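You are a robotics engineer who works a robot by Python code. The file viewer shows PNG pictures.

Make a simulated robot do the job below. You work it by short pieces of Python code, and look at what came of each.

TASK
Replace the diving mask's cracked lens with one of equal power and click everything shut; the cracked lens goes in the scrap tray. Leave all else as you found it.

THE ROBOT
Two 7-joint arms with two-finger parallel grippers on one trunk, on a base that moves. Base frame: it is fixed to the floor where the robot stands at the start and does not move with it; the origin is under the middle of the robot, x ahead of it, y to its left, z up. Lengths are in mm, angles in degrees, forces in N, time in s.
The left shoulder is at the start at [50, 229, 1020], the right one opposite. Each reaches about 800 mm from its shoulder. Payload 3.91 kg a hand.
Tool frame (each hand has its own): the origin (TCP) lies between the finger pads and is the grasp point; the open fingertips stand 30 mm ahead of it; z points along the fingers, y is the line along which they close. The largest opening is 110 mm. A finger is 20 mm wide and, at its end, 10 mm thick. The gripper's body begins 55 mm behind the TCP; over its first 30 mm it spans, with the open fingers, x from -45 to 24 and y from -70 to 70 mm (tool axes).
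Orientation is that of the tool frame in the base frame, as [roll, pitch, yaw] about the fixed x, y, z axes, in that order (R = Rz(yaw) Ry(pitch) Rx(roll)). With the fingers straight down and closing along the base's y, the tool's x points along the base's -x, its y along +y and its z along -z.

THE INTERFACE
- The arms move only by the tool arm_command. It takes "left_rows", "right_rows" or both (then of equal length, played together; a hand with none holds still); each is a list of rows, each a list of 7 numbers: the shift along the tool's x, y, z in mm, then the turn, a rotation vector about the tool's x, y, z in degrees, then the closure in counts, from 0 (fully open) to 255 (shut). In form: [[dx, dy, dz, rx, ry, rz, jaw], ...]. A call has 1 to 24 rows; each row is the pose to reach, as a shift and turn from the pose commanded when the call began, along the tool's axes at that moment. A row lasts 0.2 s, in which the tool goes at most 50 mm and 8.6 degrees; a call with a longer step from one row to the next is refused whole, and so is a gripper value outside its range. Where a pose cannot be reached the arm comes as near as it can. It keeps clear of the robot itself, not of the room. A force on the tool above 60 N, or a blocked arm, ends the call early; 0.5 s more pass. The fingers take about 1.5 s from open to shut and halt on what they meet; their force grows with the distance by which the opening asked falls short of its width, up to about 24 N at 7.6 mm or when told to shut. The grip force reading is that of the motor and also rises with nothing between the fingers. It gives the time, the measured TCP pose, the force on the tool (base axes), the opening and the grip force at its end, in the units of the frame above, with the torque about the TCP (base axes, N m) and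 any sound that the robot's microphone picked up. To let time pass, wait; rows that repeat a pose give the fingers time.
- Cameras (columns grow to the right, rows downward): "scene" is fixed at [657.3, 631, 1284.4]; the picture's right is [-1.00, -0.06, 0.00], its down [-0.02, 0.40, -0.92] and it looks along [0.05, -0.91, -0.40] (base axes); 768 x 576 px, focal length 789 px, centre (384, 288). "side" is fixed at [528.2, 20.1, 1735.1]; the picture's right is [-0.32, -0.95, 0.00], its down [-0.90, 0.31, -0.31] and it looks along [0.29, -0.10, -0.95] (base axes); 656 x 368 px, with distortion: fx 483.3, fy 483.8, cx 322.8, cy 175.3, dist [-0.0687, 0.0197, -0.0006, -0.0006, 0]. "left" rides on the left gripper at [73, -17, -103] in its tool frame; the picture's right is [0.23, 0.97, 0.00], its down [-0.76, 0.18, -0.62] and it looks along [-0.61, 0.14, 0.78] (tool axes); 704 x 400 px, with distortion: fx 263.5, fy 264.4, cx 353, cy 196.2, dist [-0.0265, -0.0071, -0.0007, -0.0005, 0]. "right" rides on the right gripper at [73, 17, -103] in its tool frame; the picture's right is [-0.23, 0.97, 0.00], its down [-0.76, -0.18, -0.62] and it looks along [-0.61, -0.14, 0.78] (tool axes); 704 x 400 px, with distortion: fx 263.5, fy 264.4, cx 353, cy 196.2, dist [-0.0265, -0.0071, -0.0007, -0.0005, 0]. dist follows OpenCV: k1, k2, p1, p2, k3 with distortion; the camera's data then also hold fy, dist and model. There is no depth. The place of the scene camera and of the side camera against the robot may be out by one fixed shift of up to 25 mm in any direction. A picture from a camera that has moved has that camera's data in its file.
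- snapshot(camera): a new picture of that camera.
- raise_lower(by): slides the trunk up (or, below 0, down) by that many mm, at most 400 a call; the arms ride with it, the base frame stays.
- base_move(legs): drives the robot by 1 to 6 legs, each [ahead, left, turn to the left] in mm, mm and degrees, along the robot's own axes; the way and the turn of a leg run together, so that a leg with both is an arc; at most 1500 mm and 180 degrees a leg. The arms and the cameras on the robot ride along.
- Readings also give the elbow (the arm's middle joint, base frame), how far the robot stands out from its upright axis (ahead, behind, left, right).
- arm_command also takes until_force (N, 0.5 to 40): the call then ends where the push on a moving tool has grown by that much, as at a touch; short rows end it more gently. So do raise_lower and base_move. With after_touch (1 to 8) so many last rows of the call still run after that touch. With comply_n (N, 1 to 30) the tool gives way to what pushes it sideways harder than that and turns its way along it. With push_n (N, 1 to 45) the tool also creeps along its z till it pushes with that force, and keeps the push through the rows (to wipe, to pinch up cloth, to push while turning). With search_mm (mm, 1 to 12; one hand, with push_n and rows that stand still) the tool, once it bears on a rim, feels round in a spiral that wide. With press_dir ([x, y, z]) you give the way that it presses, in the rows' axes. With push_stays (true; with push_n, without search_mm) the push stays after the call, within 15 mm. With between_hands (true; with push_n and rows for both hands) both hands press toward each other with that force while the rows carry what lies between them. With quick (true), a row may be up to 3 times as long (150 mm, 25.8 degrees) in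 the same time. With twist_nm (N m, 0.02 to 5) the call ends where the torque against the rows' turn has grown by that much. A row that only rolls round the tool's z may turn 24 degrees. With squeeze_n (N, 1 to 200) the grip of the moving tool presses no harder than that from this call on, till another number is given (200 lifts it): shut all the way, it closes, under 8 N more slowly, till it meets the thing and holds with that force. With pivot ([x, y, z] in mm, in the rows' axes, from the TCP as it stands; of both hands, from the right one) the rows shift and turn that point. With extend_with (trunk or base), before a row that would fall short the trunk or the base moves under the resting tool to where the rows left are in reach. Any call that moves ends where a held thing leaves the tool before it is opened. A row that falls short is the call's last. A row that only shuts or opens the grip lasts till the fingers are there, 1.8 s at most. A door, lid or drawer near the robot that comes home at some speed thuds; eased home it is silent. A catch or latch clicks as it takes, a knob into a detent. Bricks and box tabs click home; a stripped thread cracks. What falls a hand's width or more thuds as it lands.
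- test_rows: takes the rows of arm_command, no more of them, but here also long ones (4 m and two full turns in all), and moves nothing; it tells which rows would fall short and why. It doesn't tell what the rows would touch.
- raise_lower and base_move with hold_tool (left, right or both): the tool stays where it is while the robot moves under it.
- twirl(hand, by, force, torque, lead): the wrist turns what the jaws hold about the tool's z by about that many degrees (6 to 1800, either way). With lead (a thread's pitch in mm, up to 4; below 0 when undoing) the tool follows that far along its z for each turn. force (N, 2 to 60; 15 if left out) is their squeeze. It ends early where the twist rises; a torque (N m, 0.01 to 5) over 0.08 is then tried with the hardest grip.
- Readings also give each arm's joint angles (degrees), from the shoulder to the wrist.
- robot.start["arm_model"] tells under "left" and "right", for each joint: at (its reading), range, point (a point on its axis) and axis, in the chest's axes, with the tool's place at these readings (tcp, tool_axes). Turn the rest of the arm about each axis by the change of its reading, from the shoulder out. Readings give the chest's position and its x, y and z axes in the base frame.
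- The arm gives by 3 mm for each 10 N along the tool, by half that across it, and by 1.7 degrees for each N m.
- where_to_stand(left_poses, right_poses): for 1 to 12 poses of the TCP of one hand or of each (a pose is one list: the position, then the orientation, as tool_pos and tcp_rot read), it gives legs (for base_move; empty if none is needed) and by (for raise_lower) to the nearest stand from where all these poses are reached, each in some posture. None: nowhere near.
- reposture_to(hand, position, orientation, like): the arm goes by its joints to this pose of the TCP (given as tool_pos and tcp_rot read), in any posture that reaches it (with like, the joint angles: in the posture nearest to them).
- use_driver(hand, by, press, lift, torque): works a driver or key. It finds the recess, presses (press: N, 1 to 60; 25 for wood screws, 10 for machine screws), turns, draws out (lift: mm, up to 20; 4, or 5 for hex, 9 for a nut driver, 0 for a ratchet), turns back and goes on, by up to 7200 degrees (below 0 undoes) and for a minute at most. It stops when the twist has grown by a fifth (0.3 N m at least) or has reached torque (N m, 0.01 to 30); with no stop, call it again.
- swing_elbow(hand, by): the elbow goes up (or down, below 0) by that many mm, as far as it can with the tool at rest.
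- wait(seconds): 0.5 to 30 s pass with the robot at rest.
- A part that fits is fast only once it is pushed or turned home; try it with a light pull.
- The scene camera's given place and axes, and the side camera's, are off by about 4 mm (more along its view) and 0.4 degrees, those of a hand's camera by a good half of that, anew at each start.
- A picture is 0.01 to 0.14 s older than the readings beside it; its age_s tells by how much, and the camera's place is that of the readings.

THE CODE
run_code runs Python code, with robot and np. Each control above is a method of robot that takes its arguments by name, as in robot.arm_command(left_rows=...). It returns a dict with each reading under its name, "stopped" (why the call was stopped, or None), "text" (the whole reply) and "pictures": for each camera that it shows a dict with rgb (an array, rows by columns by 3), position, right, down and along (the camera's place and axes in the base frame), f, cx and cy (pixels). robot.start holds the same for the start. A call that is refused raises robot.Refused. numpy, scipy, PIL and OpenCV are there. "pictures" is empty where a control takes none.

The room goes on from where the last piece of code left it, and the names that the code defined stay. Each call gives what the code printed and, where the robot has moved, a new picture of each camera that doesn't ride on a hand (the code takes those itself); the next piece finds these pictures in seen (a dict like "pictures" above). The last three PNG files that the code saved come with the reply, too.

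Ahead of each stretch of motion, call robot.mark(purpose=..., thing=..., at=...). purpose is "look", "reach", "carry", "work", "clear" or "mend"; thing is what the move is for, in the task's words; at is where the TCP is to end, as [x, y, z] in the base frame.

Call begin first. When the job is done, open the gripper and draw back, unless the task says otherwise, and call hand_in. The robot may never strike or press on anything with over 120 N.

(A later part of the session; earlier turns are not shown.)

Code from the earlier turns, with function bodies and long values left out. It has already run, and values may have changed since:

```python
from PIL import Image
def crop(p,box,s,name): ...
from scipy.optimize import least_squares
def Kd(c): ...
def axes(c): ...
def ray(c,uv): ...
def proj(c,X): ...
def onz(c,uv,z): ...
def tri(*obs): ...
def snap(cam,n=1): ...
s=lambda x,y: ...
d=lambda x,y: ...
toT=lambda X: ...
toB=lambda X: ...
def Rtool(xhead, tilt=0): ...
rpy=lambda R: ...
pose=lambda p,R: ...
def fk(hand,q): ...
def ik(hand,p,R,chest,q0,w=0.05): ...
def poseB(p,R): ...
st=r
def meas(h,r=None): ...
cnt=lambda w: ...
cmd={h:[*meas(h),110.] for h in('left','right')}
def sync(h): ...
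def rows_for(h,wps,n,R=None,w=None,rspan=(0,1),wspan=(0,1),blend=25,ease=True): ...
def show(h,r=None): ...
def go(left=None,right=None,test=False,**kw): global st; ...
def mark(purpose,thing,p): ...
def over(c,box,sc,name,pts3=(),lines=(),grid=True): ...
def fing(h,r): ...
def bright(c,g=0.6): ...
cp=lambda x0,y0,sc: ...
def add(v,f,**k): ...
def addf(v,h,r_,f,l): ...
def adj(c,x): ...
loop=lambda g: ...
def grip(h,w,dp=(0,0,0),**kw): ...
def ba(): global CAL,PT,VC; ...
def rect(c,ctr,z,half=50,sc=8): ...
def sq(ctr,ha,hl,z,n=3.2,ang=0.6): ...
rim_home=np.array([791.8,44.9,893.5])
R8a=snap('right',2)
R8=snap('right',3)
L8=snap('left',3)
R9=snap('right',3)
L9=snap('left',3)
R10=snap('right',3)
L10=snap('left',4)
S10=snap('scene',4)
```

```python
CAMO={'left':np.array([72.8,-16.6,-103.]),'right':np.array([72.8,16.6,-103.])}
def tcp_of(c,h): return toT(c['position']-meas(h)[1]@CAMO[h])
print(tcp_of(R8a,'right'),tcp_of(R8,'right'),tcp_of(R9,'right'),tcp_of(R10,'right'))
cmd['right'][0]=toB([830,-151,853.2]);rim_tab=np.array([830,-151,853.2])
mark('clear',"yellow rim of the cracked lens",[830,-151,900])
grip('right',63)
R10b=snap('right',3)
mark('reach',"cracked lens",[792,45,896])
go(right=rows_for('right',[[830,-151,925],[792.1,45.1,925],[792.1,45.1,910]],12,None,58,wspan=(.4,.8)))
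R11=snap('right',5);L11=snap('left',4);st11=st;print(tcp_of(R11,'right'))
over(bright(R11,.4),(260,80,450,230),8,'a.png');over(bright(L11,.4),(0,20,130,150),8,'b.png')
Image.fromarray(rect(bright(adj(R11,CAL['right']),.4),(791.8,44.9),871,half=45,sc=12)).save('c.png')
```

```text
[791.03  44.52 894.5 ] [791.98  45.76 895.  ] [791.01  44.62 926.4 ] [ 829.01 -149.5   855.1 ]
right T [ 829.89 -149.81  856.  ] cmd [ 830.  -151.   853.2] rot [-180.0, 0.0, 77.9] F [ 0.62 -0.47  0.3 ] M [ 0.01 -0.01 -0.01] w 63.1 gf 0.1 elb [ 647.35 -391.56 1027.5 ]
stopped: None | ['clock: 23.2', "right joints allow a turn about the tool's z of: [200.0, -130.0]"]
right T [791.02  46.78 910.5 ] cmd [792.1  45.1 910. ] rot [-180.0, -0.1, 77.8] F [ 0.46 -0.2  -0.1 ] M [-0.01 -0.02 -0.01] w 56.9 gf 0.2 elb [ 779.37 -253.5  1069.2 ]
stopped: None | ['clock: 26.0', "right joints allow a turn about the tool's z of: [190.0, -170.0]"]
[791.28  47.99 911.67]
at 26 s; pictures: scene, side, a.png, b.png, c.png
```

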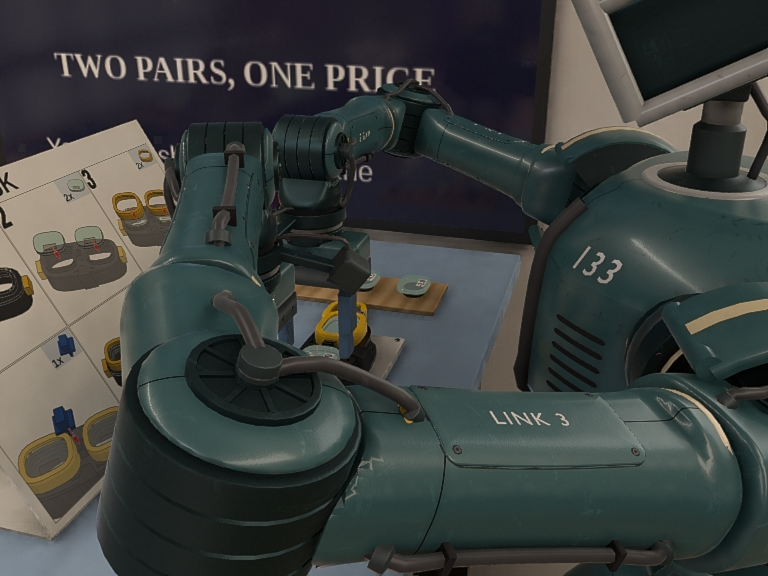

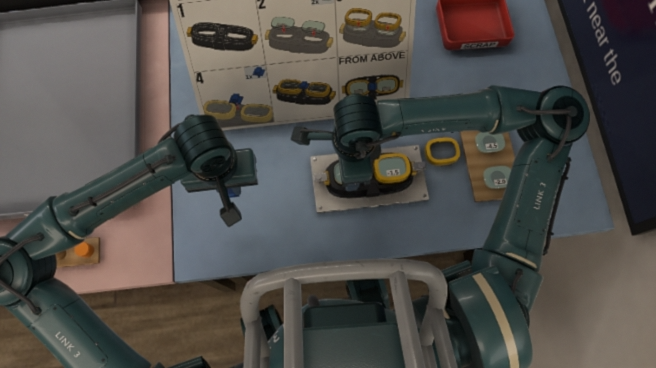

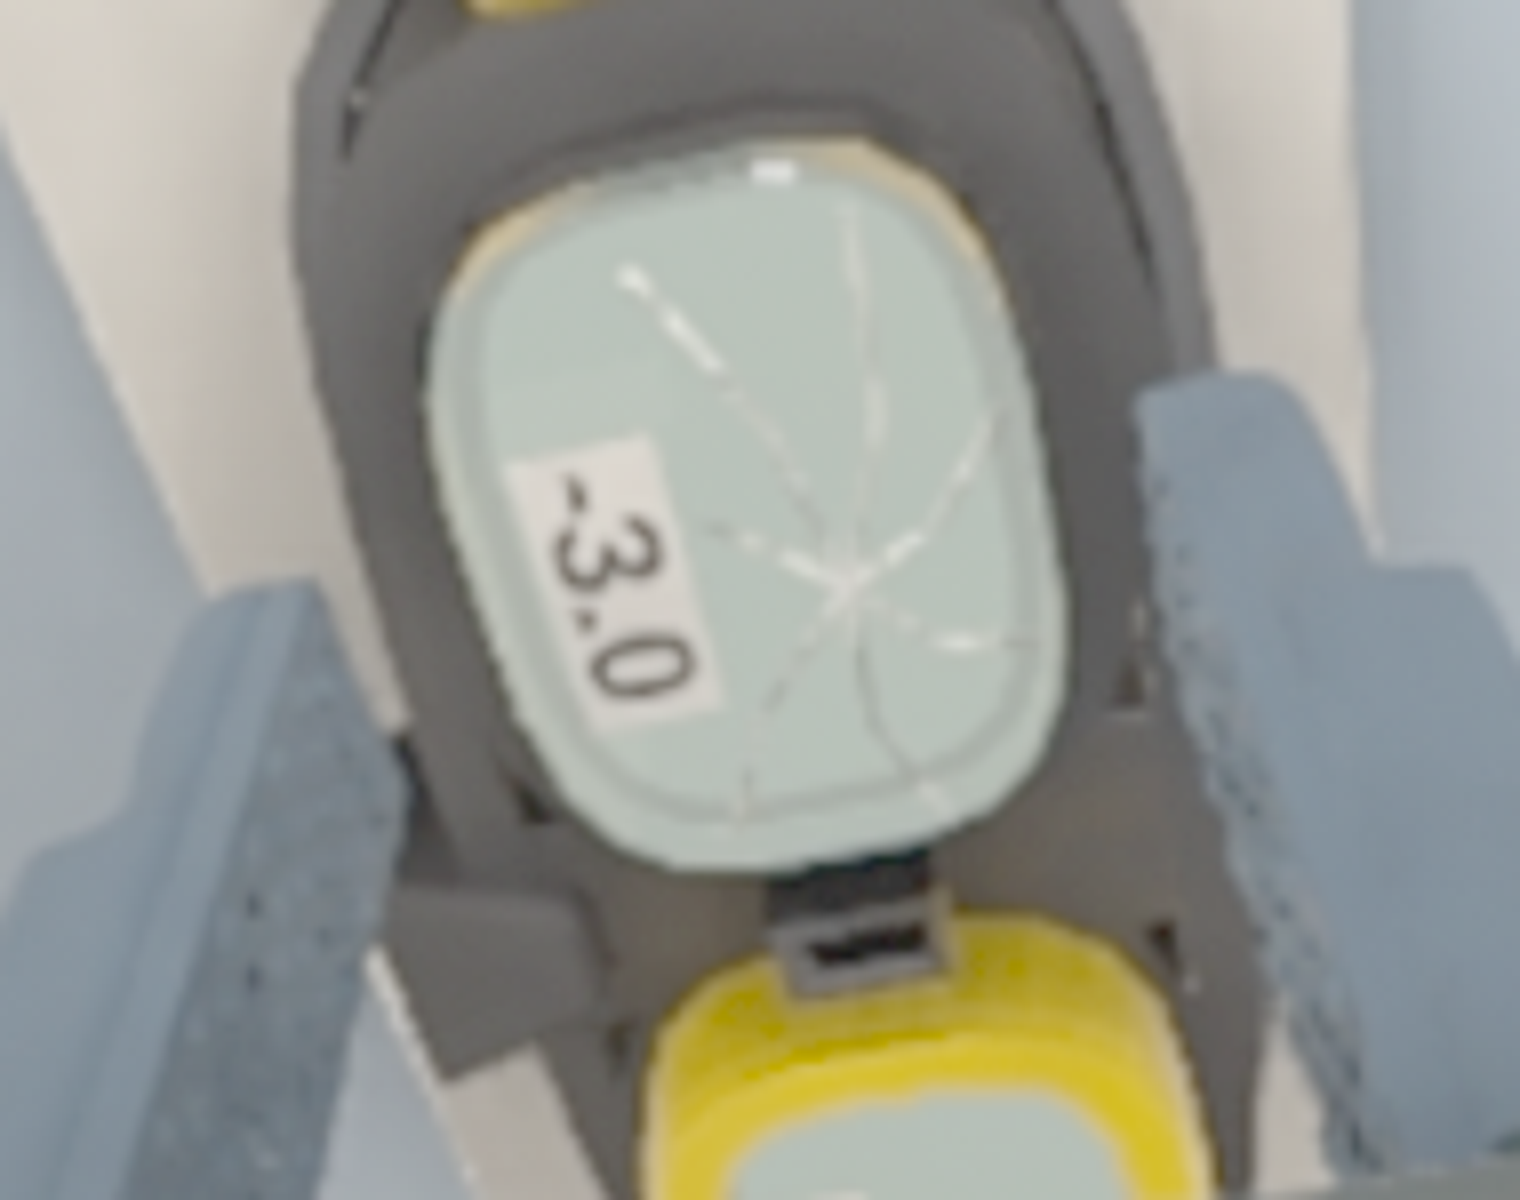

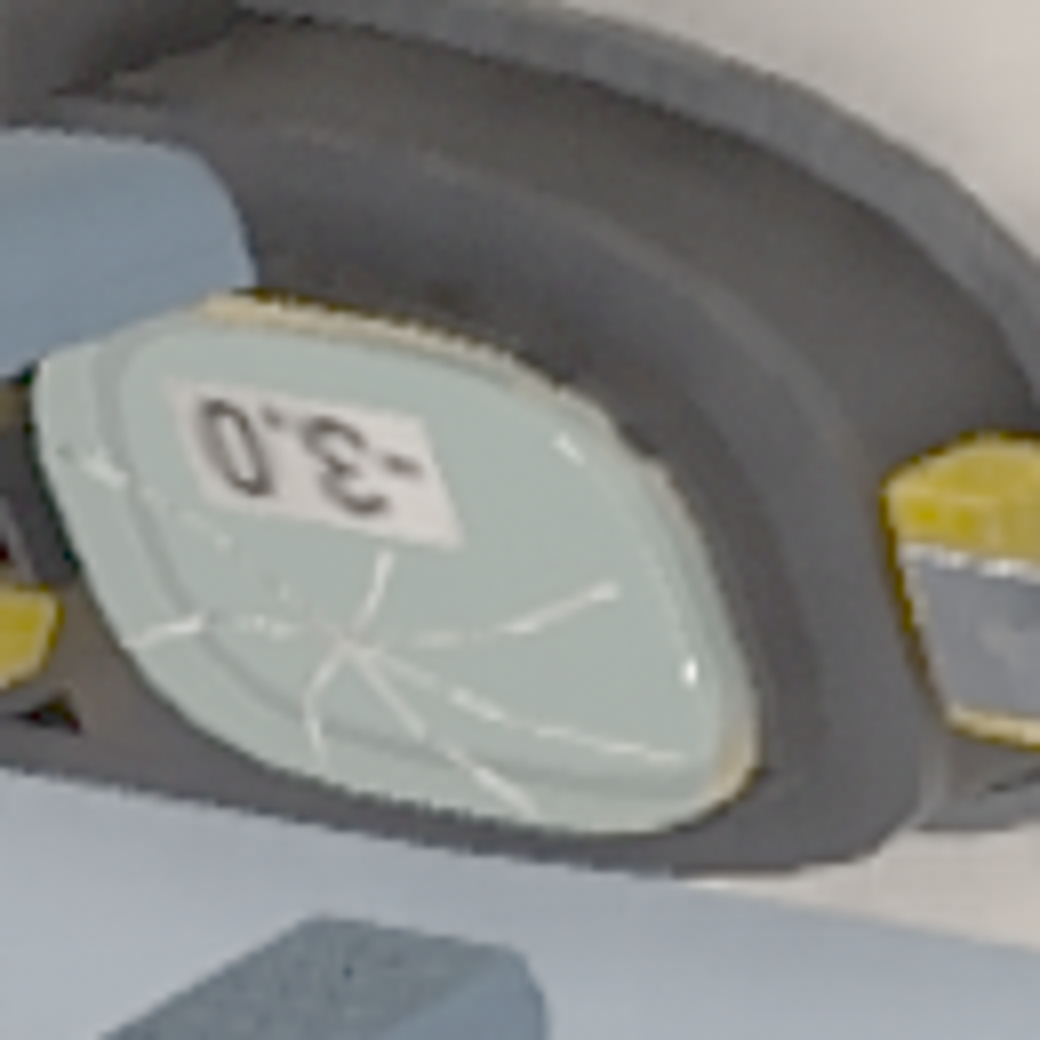

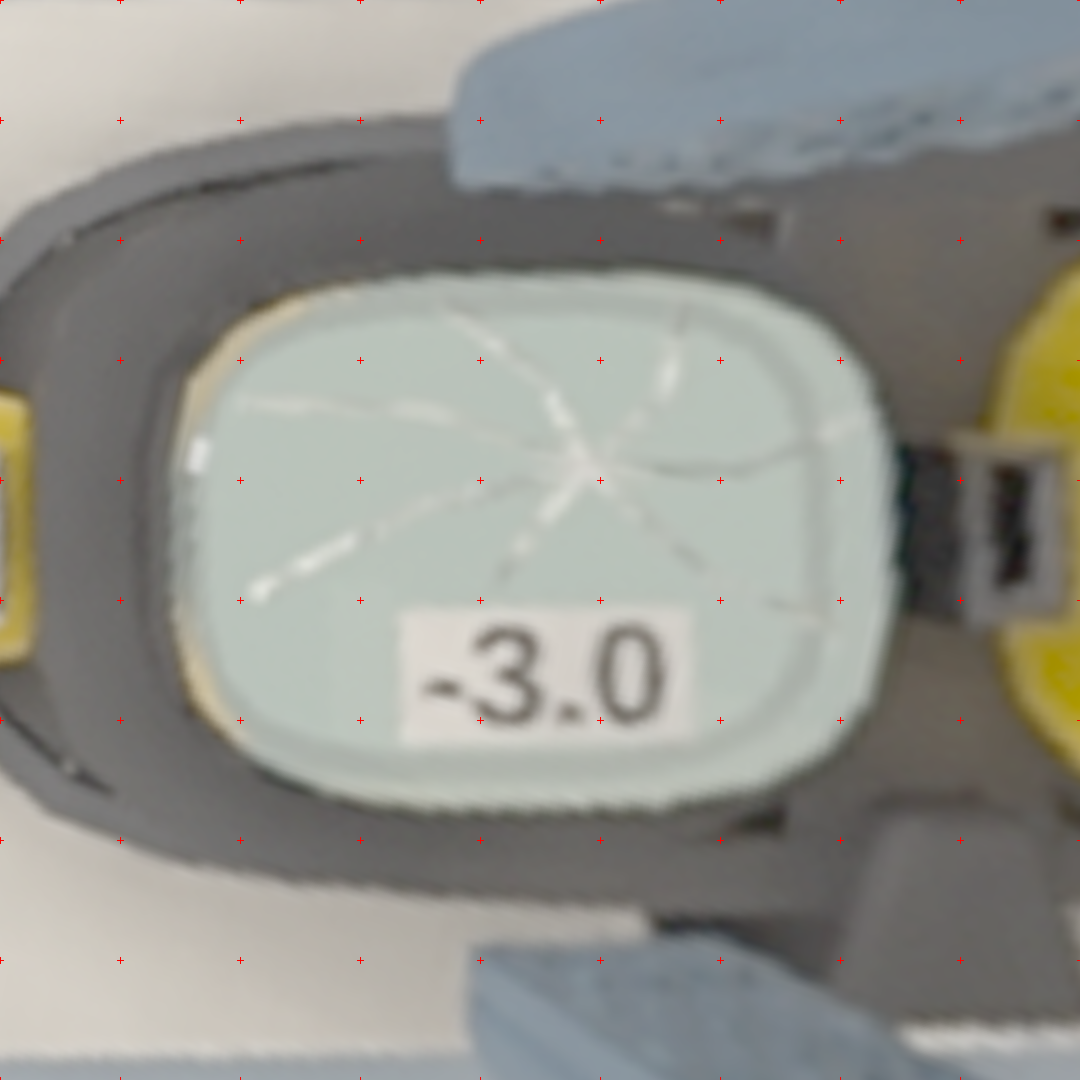

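```python
def snapf(cam,n):
    ps=[robot.snapshot(camera=cam)['pictures'][cam] for i in range(n)]
    p=dict(ps[-1]); p['f32']=np.mean([q['rgb'] for q in ps],0); p['rgb']=p['f32'].round().astype(np.uint8); return p
def dark(c,lo=5,hi=50):
    c=dict(c);c['rgb']=(np.clip((c.get('f32',c['rgb']).astype(float)-lo)/(hi-lo),0,1)*255).astype(np.uint8);return c
R11=snapf('right',16);L11=snapf('left',16)
over(dark(R11),(260,80,450,230),7,'a.png')
Lc=dict(VC['L7']);Lc['rgb']=L11['rgb'];Lc['f32']=L11['f32']
over(dark(Lc),(0,20,130,150),8,'b.png')
over(bright(Lc,.7),(0,20,130,150),8,'c.png',lines=[sq((791.6,44.6),22.5,28.7,z,n=3) for z in(871,865,859)])
```

```text
at 26 s; pictures: a.png, b.png, c.png
```

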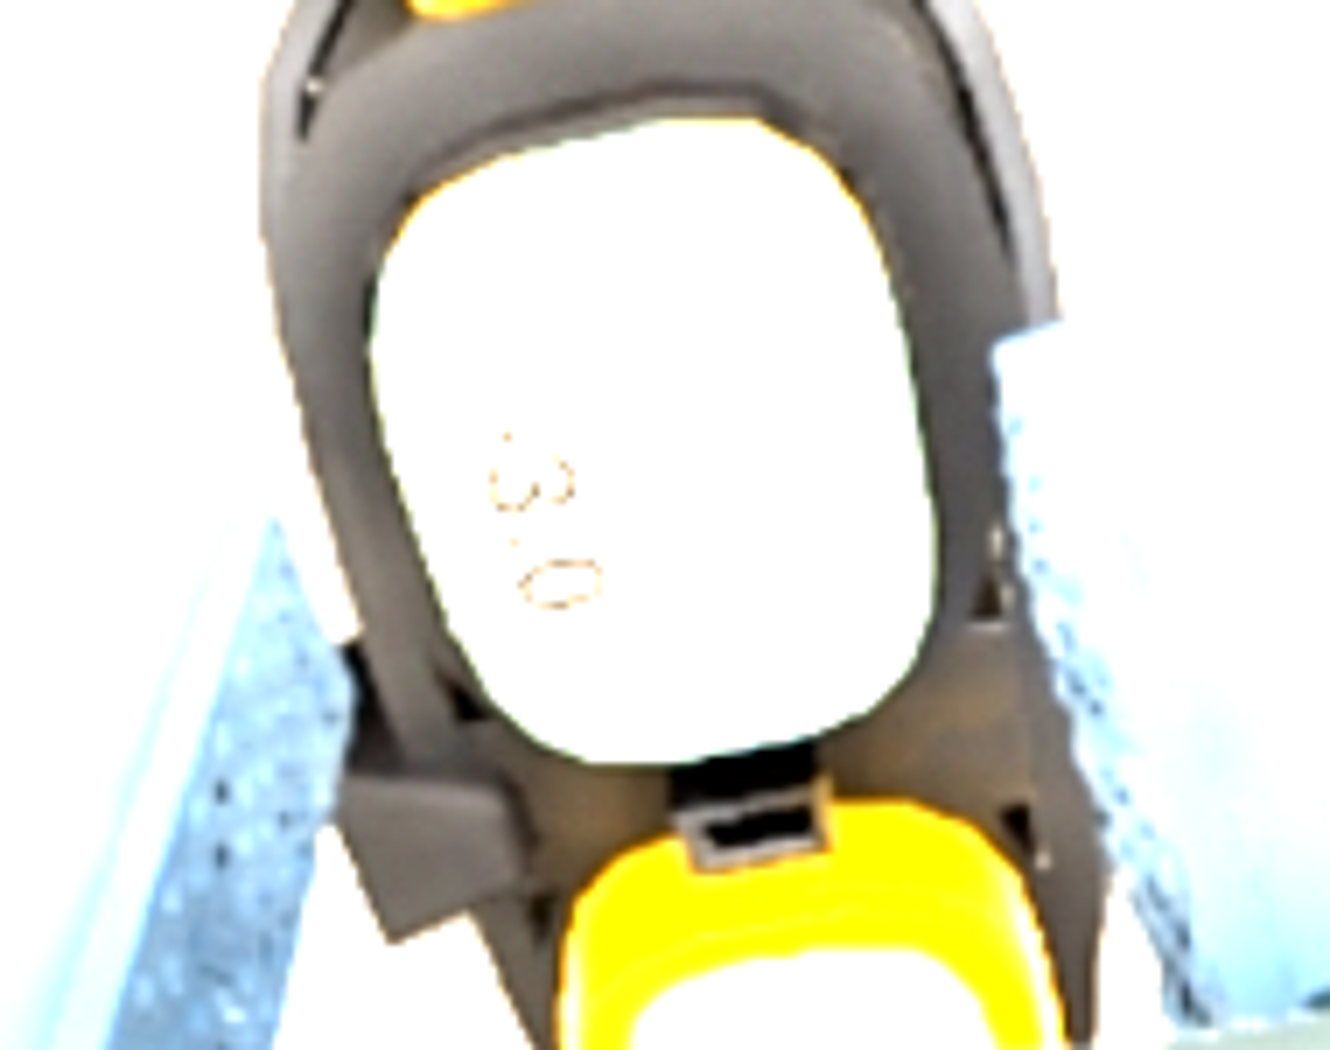

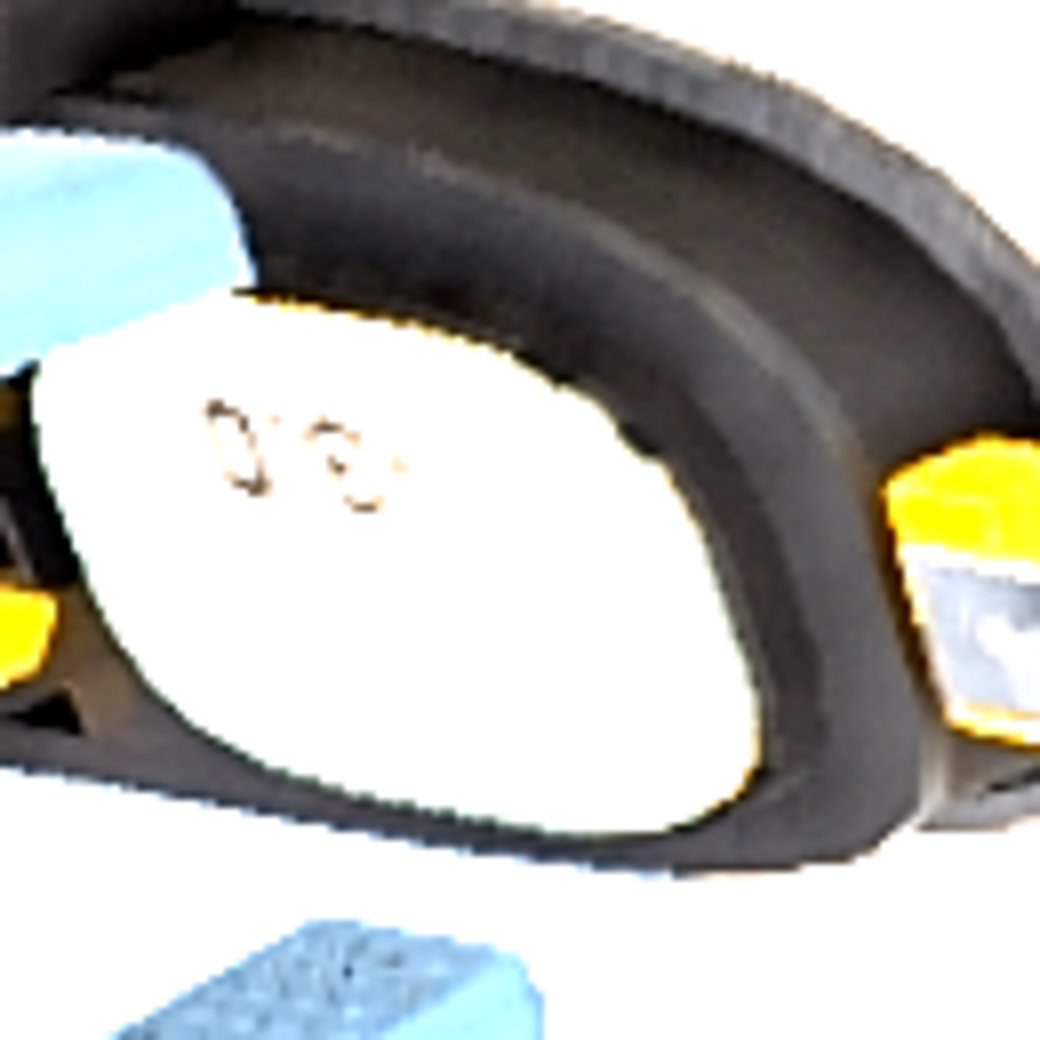

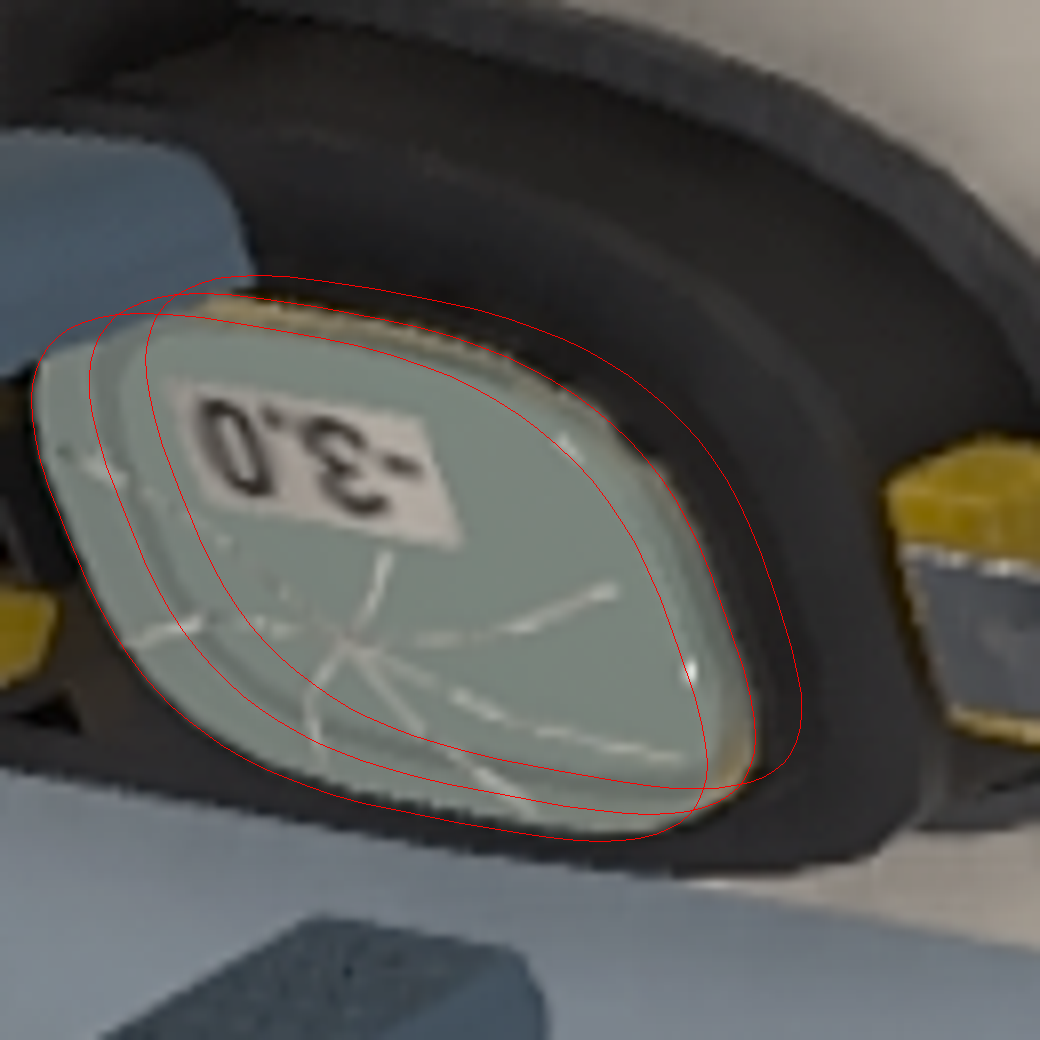

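```python
def fing2(p,R,w):
    p=toB(p);w=w/2
    return [[p+R@np.array(v) for v in [(10,sg*w,0),(10,sg*w,30),(10,sg*(w+10),30),(10,sg*w,30),(-10,sg*w,30),(-10,sg*w,0)]] for sg in(1,-1)]
OFF=np.array([-0.9,1.0,1.6])
over(bright(Lc,.6),(0,20,130,170),7,'a.png',lines=fing2(toT(cmd['right'][0])+OFF,cmd['right'][1],56.9))
Lc8=dict(VC['L7']);Lc8['rgb']=L8['rgb']
over(bright(Lc8,.6),(0,20,130,170),7,'b.png',lines=fing2(rim_home+OFF+[.5,0,0],cmd['right'][1],53.3))
def pnp(c,o):
    X=np.array([PT[k] for k in o]);U=np.array(list(o.values()))
    def f(x):
        c2=dict(c);c2['position']=c['position']+toB(x);return (proj(c2,X)-U).ravel()
    rr=least_squares(f,np.zeros(3));return rr.x,np.sqrt(np.mean(rr.fun**2))
f_=cp(260,80,8)
x,e=pnp(adj(R11,CAL['right']),dict(bNL=f_(503,462),bFL=f_(649,430),bFR=f_(725,707),bNR=f_(599,734),crack=f_(847,584)));print(tcp_of(R11,'right')+x,e)
f_=cp(240,90,6)
x,e=pnp(adj(R8,CAL['right']),dict(bNL=f_(474,351),bFL=f_(593,326),bFR=f_(655,542),bNR=f_(553,564),crack=f_(752,449)));print(tcp_of(R8,'right')+x,e)
over(bright(adj(R11,CAL['right'])),(200,0,480,240),5,'c.png',pts3=[PT[k] for k in('scrNL','scrFL','plateNL','crack')],lines=[loop('b')])
```

```text
[790.98  47.35 910.69] 0.3328874112566267
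[791.41  47.   896.71] 0.39585454530193487
at 26 s; pictures: a.png, b.png, c.png
```

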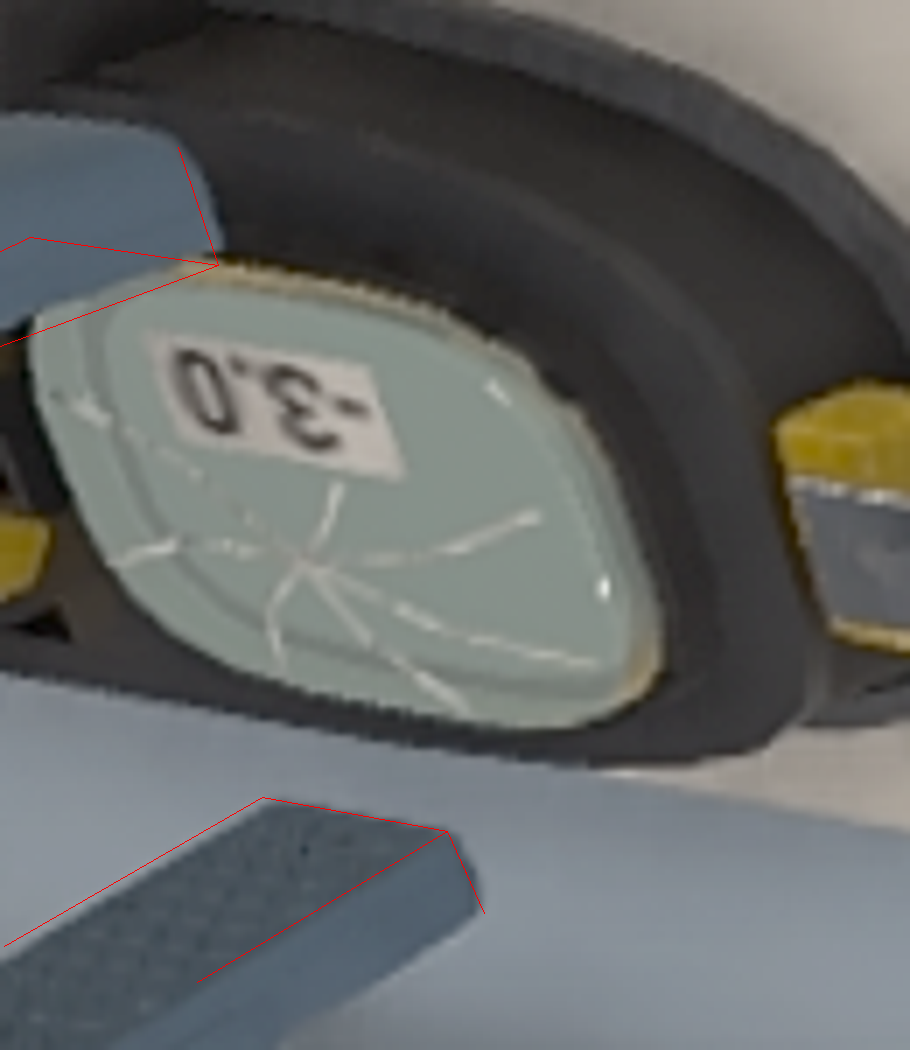

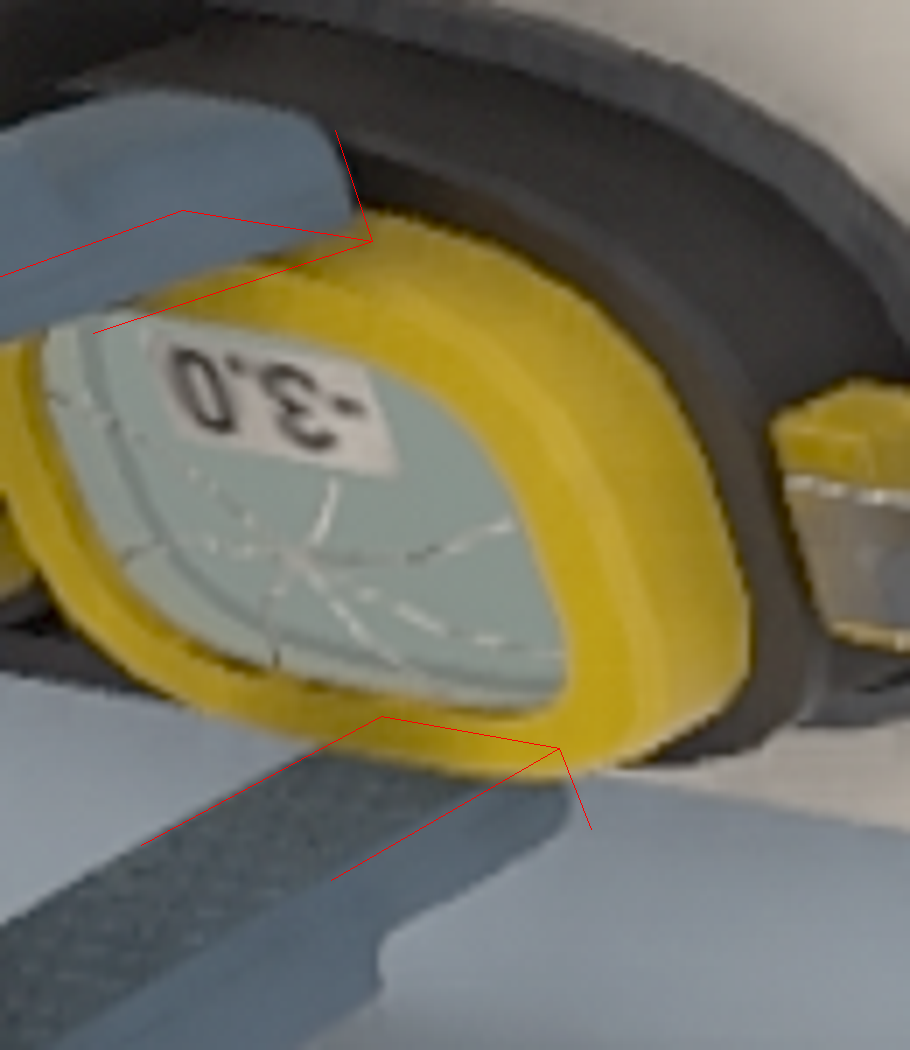

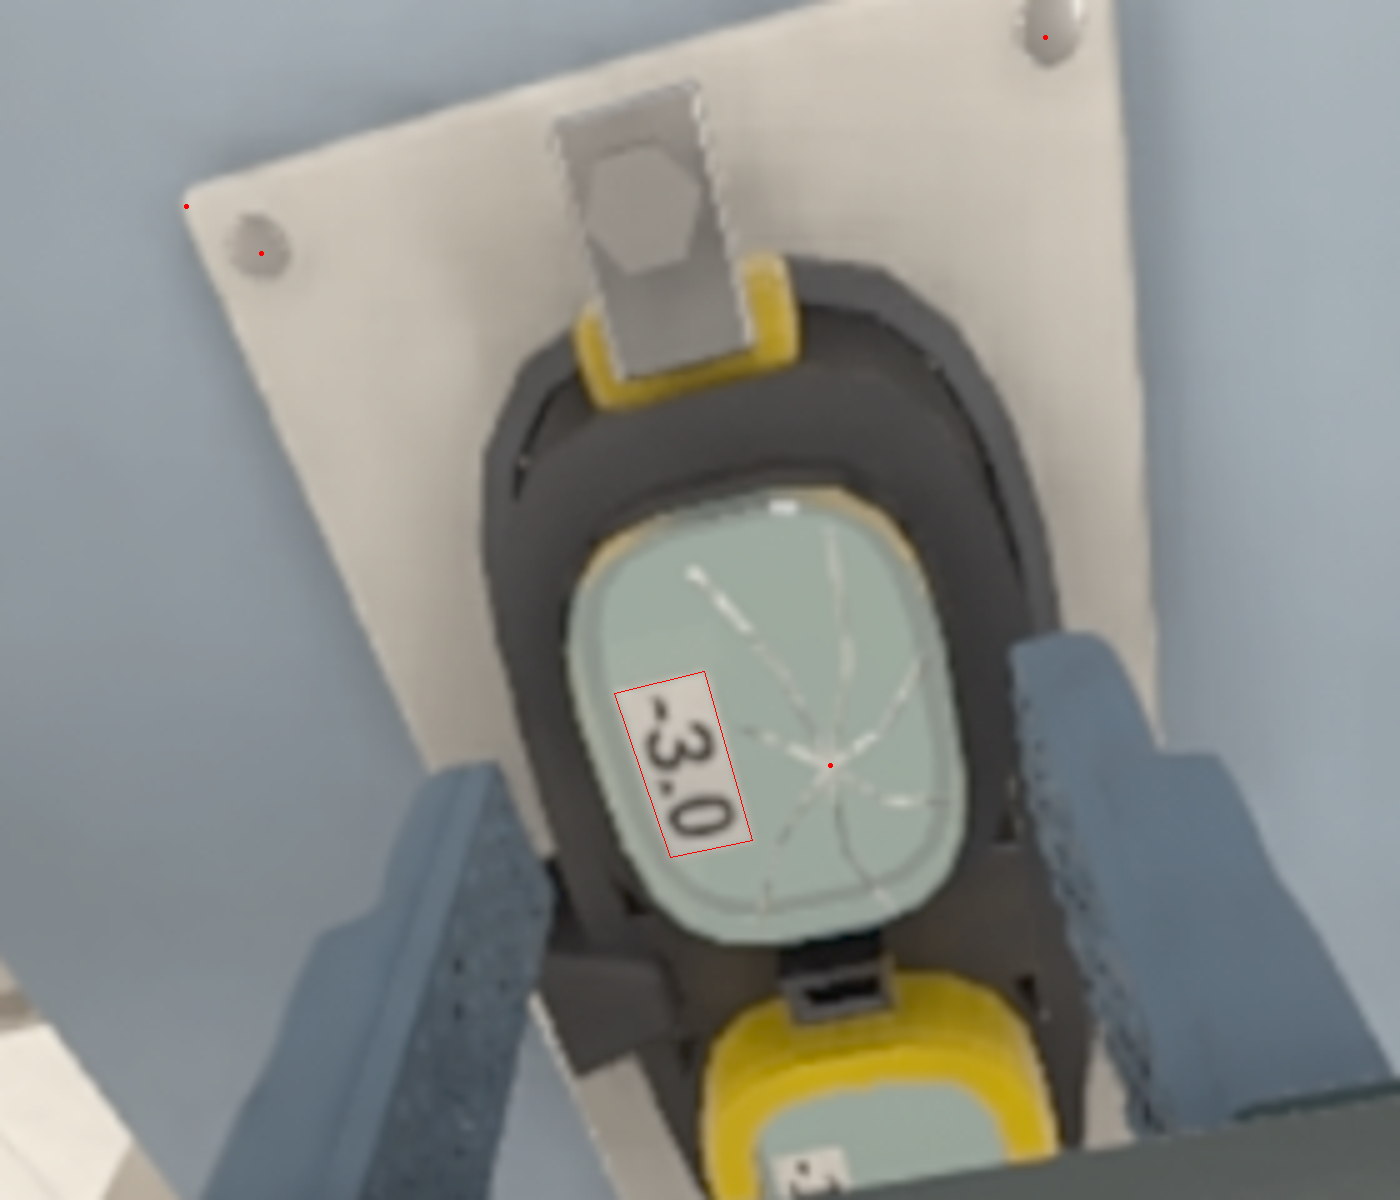

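```python
dlt=np.array([-1.0,1.4,1.4]);cmd['right'][0]=cmd['right'][0]+toB(dlt);rim_home=rim_home+dlt;rim_tab=rim_tab+dlt
lens_home=np.array([791.8,44.7,896.3])
go(right=rows_for('right',[lens_home],3,None,53))
R12a=snap('right',3)
grip('right',0,squeeze_n=10)
R12=snap('right',5);L12=snap('left',5);st12=st;print(tcp_of(R12a,'right'),tcp_of(R12,'right'))
over(bright(R12,.5),(260,80,450,230),7,'a.png');over(bright(L12,.5),(0,20,130,170),7,'b.png')
for k,uv,z in [('NLtop',(1243,70),850),('NRtop',(1160,372),850),('FRtop',(1375,335),850),('Ltop',(1400,25),850),('floorFR',(1335,300),821),('NRbot',(1124,335),819),('NLbot',(1203,62),819)]:
    print(k,toT(onz(VC['R2'],np.array(uv)/2,z)))
for k,uv,z in [('tray NL top',(448,42),850),('tray NR top',(514,37),850),('floor FR',(497,2),821),('sheet R',(408,111),819)]: print(k,toT(onz(VC['D'],uv,z)))
print(toT(tri((VC['S'],(249,234)),(VC['R2'],(1160/2,372/2)))[0]))
```

```text
right T [793.18  44.5  895.3 ] cmd [791.8  44.7 896.3] rot [-180.0, -0.1, 78.1] F [-0.24  0.15 -0.9 ] M [-0.    0.02 -0.02] w 54.2 gf 0.1 elb [ 779.03 -254.71 1060.7 ]
stopped: None | ['clock: 27.0', "right joints allow a turn about the tool's z of: [170.0, -170.0]"]
right T [792.73  42.45 896.6 ] cmd [791.8  44.7 896.3] rot [-179.9, -0.1, 78.1] F [-0.65  0.16 -0.5 ] M [-0.02  0.03  0.01] w 43.3 gf 8.5 elb [ 779.03 -254.71 1060.7 ]
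stopped: None | ['clock: 28.1', "right joints allow a turn about the tool's z of: [170.0, -170.0]"]
[792.16  42.73 895.4 ] [792.64  42.43 896.1 ]
NLtop [1056.93 -203.95  850.  ]
NRtop [1065.3  -347.32  850.  ]
FRtop [1179.72 -347.79  850.  ]
Ltop [1122.44 -194.5   850.  ]
floorFR [1180.79 -343.69  821.  ]
NRbot [1064.27 -343.93  819.  ]
NLbot [1064.92 -206.92  819.  ]
tray NL top [1063.94 -201.19  850.  ]
tray NR top [1063.42 -346.74  850.  ]
floor FR [1176.69 -345.26  821.  ]
sheet R [926.97 -97.47 819.  ]
[1064.84 -347.6   849.45]
at 28 s; pictures: scene, side, a.png, b.png
```

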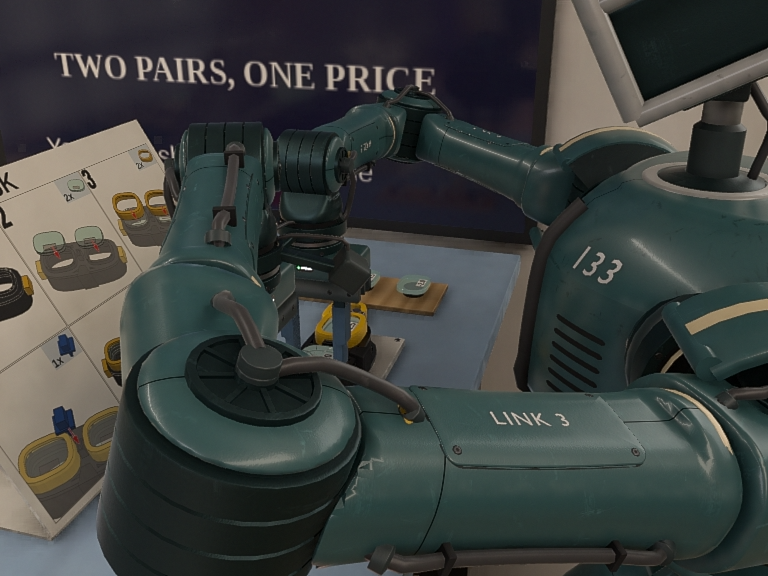

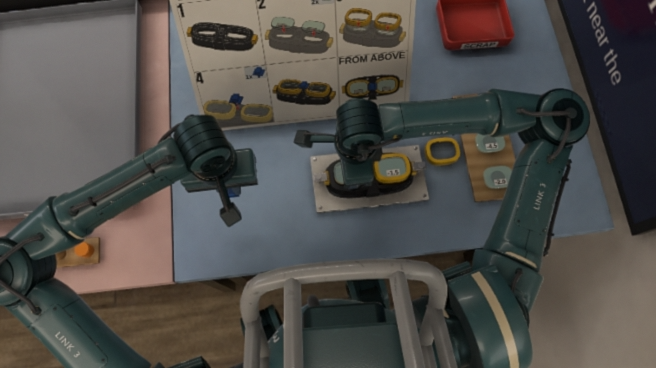

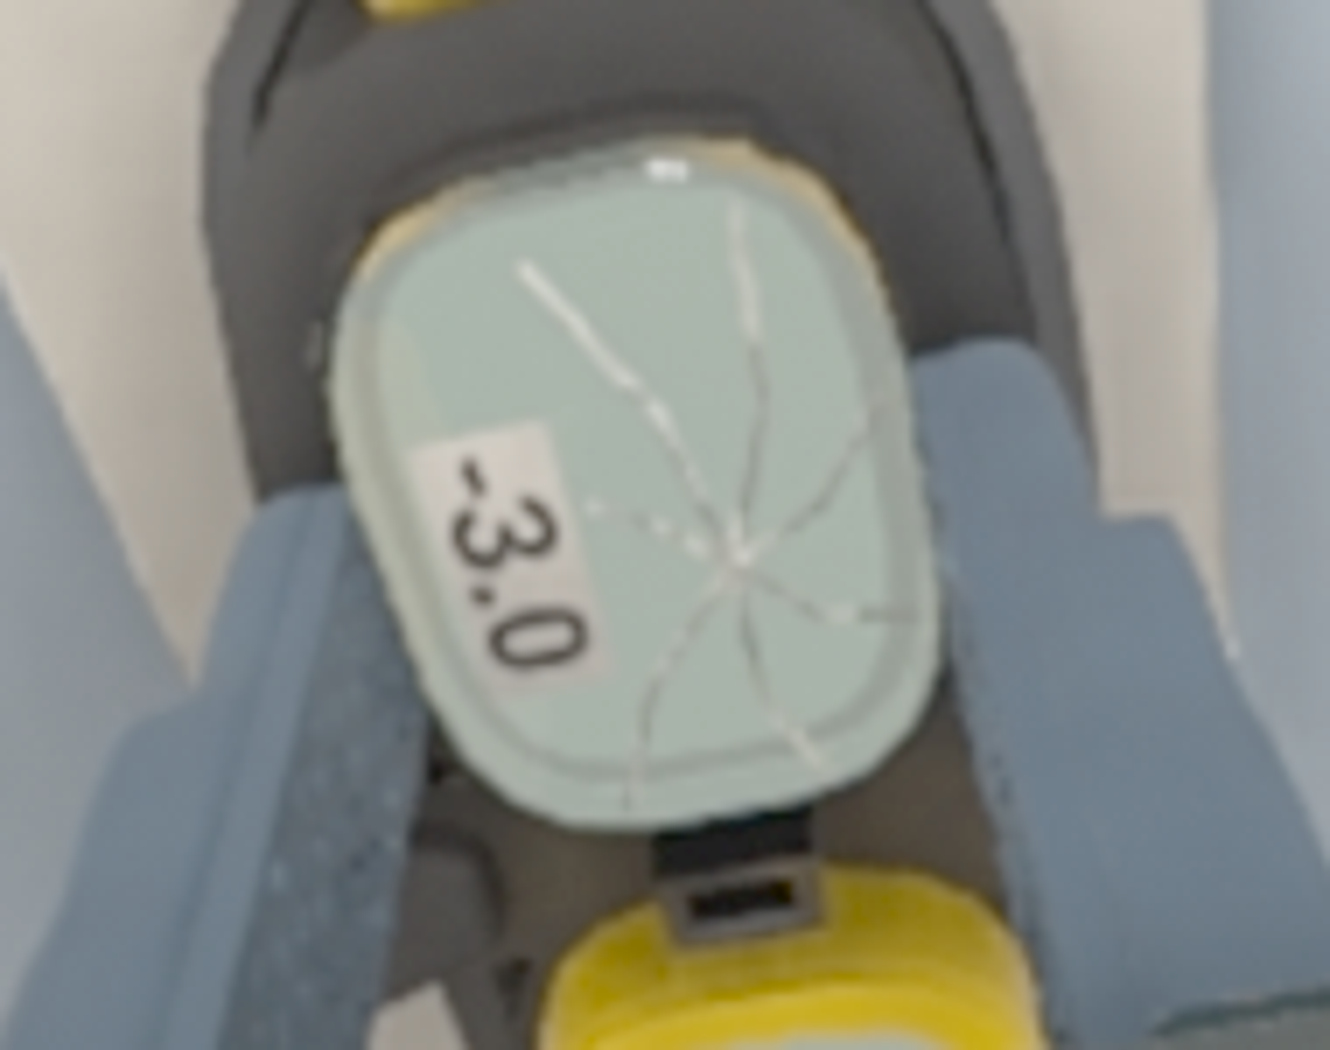

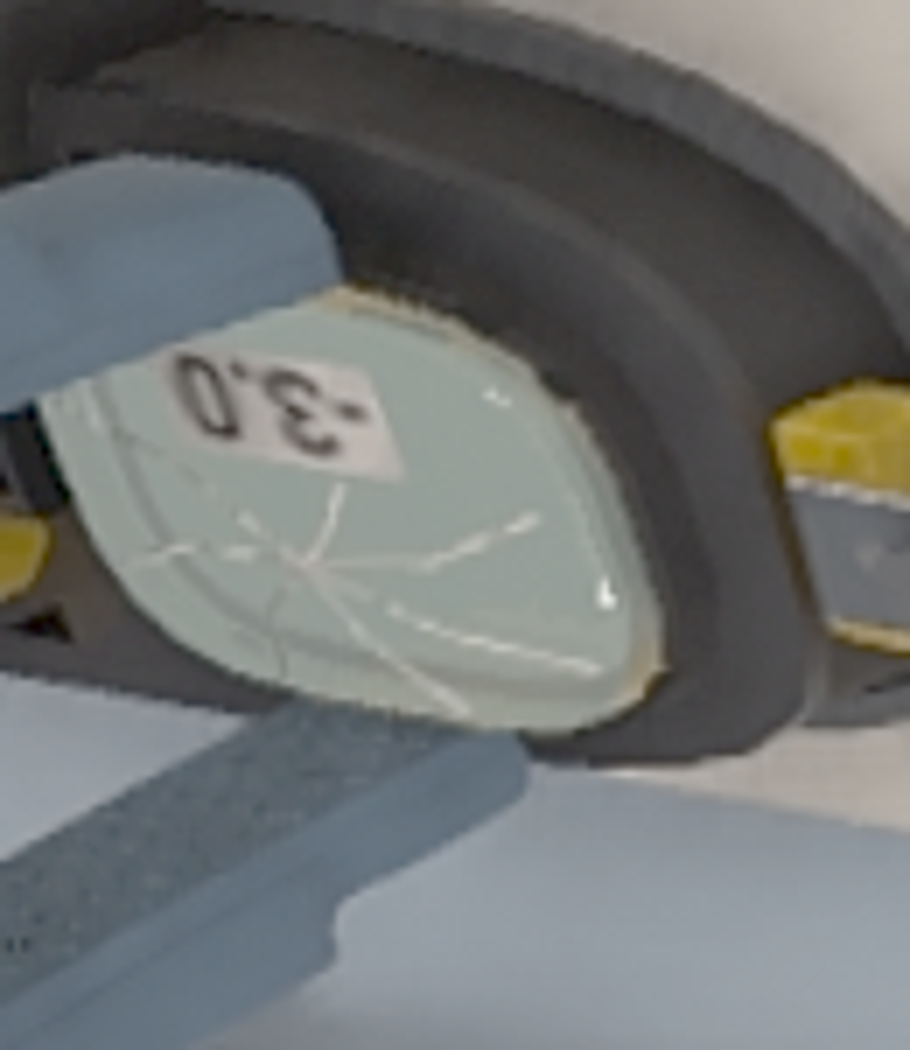

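```python
m=rows_for('right',[[791.8,44.7,938],[820,-215,945],[1108,-265,925],[1110,-265,868]],24,Rtool(90.8,11),rspan=(.4,.9),blend=60)
print(np.linalg.norm(np.diff(np.array(m[0])[:,:3],axis=0),axis=1).max(),np.array(m[0])[:4])
t=robot.test_rows(right_rows=m[0])['text'];print(t)
if t.startswith('every row'):
    mark('carry','cracked lens',[1110,-265,858])
    go(right=m)
    R13=snap('right',3);crop(R13,(0,0,704,400),2,'a.png')
    L13=snapf('left',12);over(dark(L13),(0,20,130,150),8,'b.png')
    crop(snap('scene',3),(170,170,290,290),8,'c.png')
```

```text
34.00179552371406 [[ -0.    -0.   -11.08  -0.    -0.    -0.   255.  ]
 [ -0.38   0.04 -25.99  -0.    -0.    -0.   255.  ]
 [-10.62   1.   -40.2   -0.    -0.    -0.   255.  ]
 [-31.82   3.01 -42.56  -0.    -0.    -0.   255.  ]]
every row is in reach
right T [1111.16 -267.48  867.9 ] cmd [1110. -265.  868.] rot [169.2, 0.0, 78.2] F [-0.31  0.03 -0.3 ] M [-0.02 -0.01 -0.01] w 43.3 gf 8.6 elb [ 773.42 -265.64 1029.5 ]
stopped: None | ['clock: 33.4', "right joints allow a turn about the tool's z of: [260.0, -80.0]"]
at 33 s; pictures: scene, side, a.png, b.png, c.png
```

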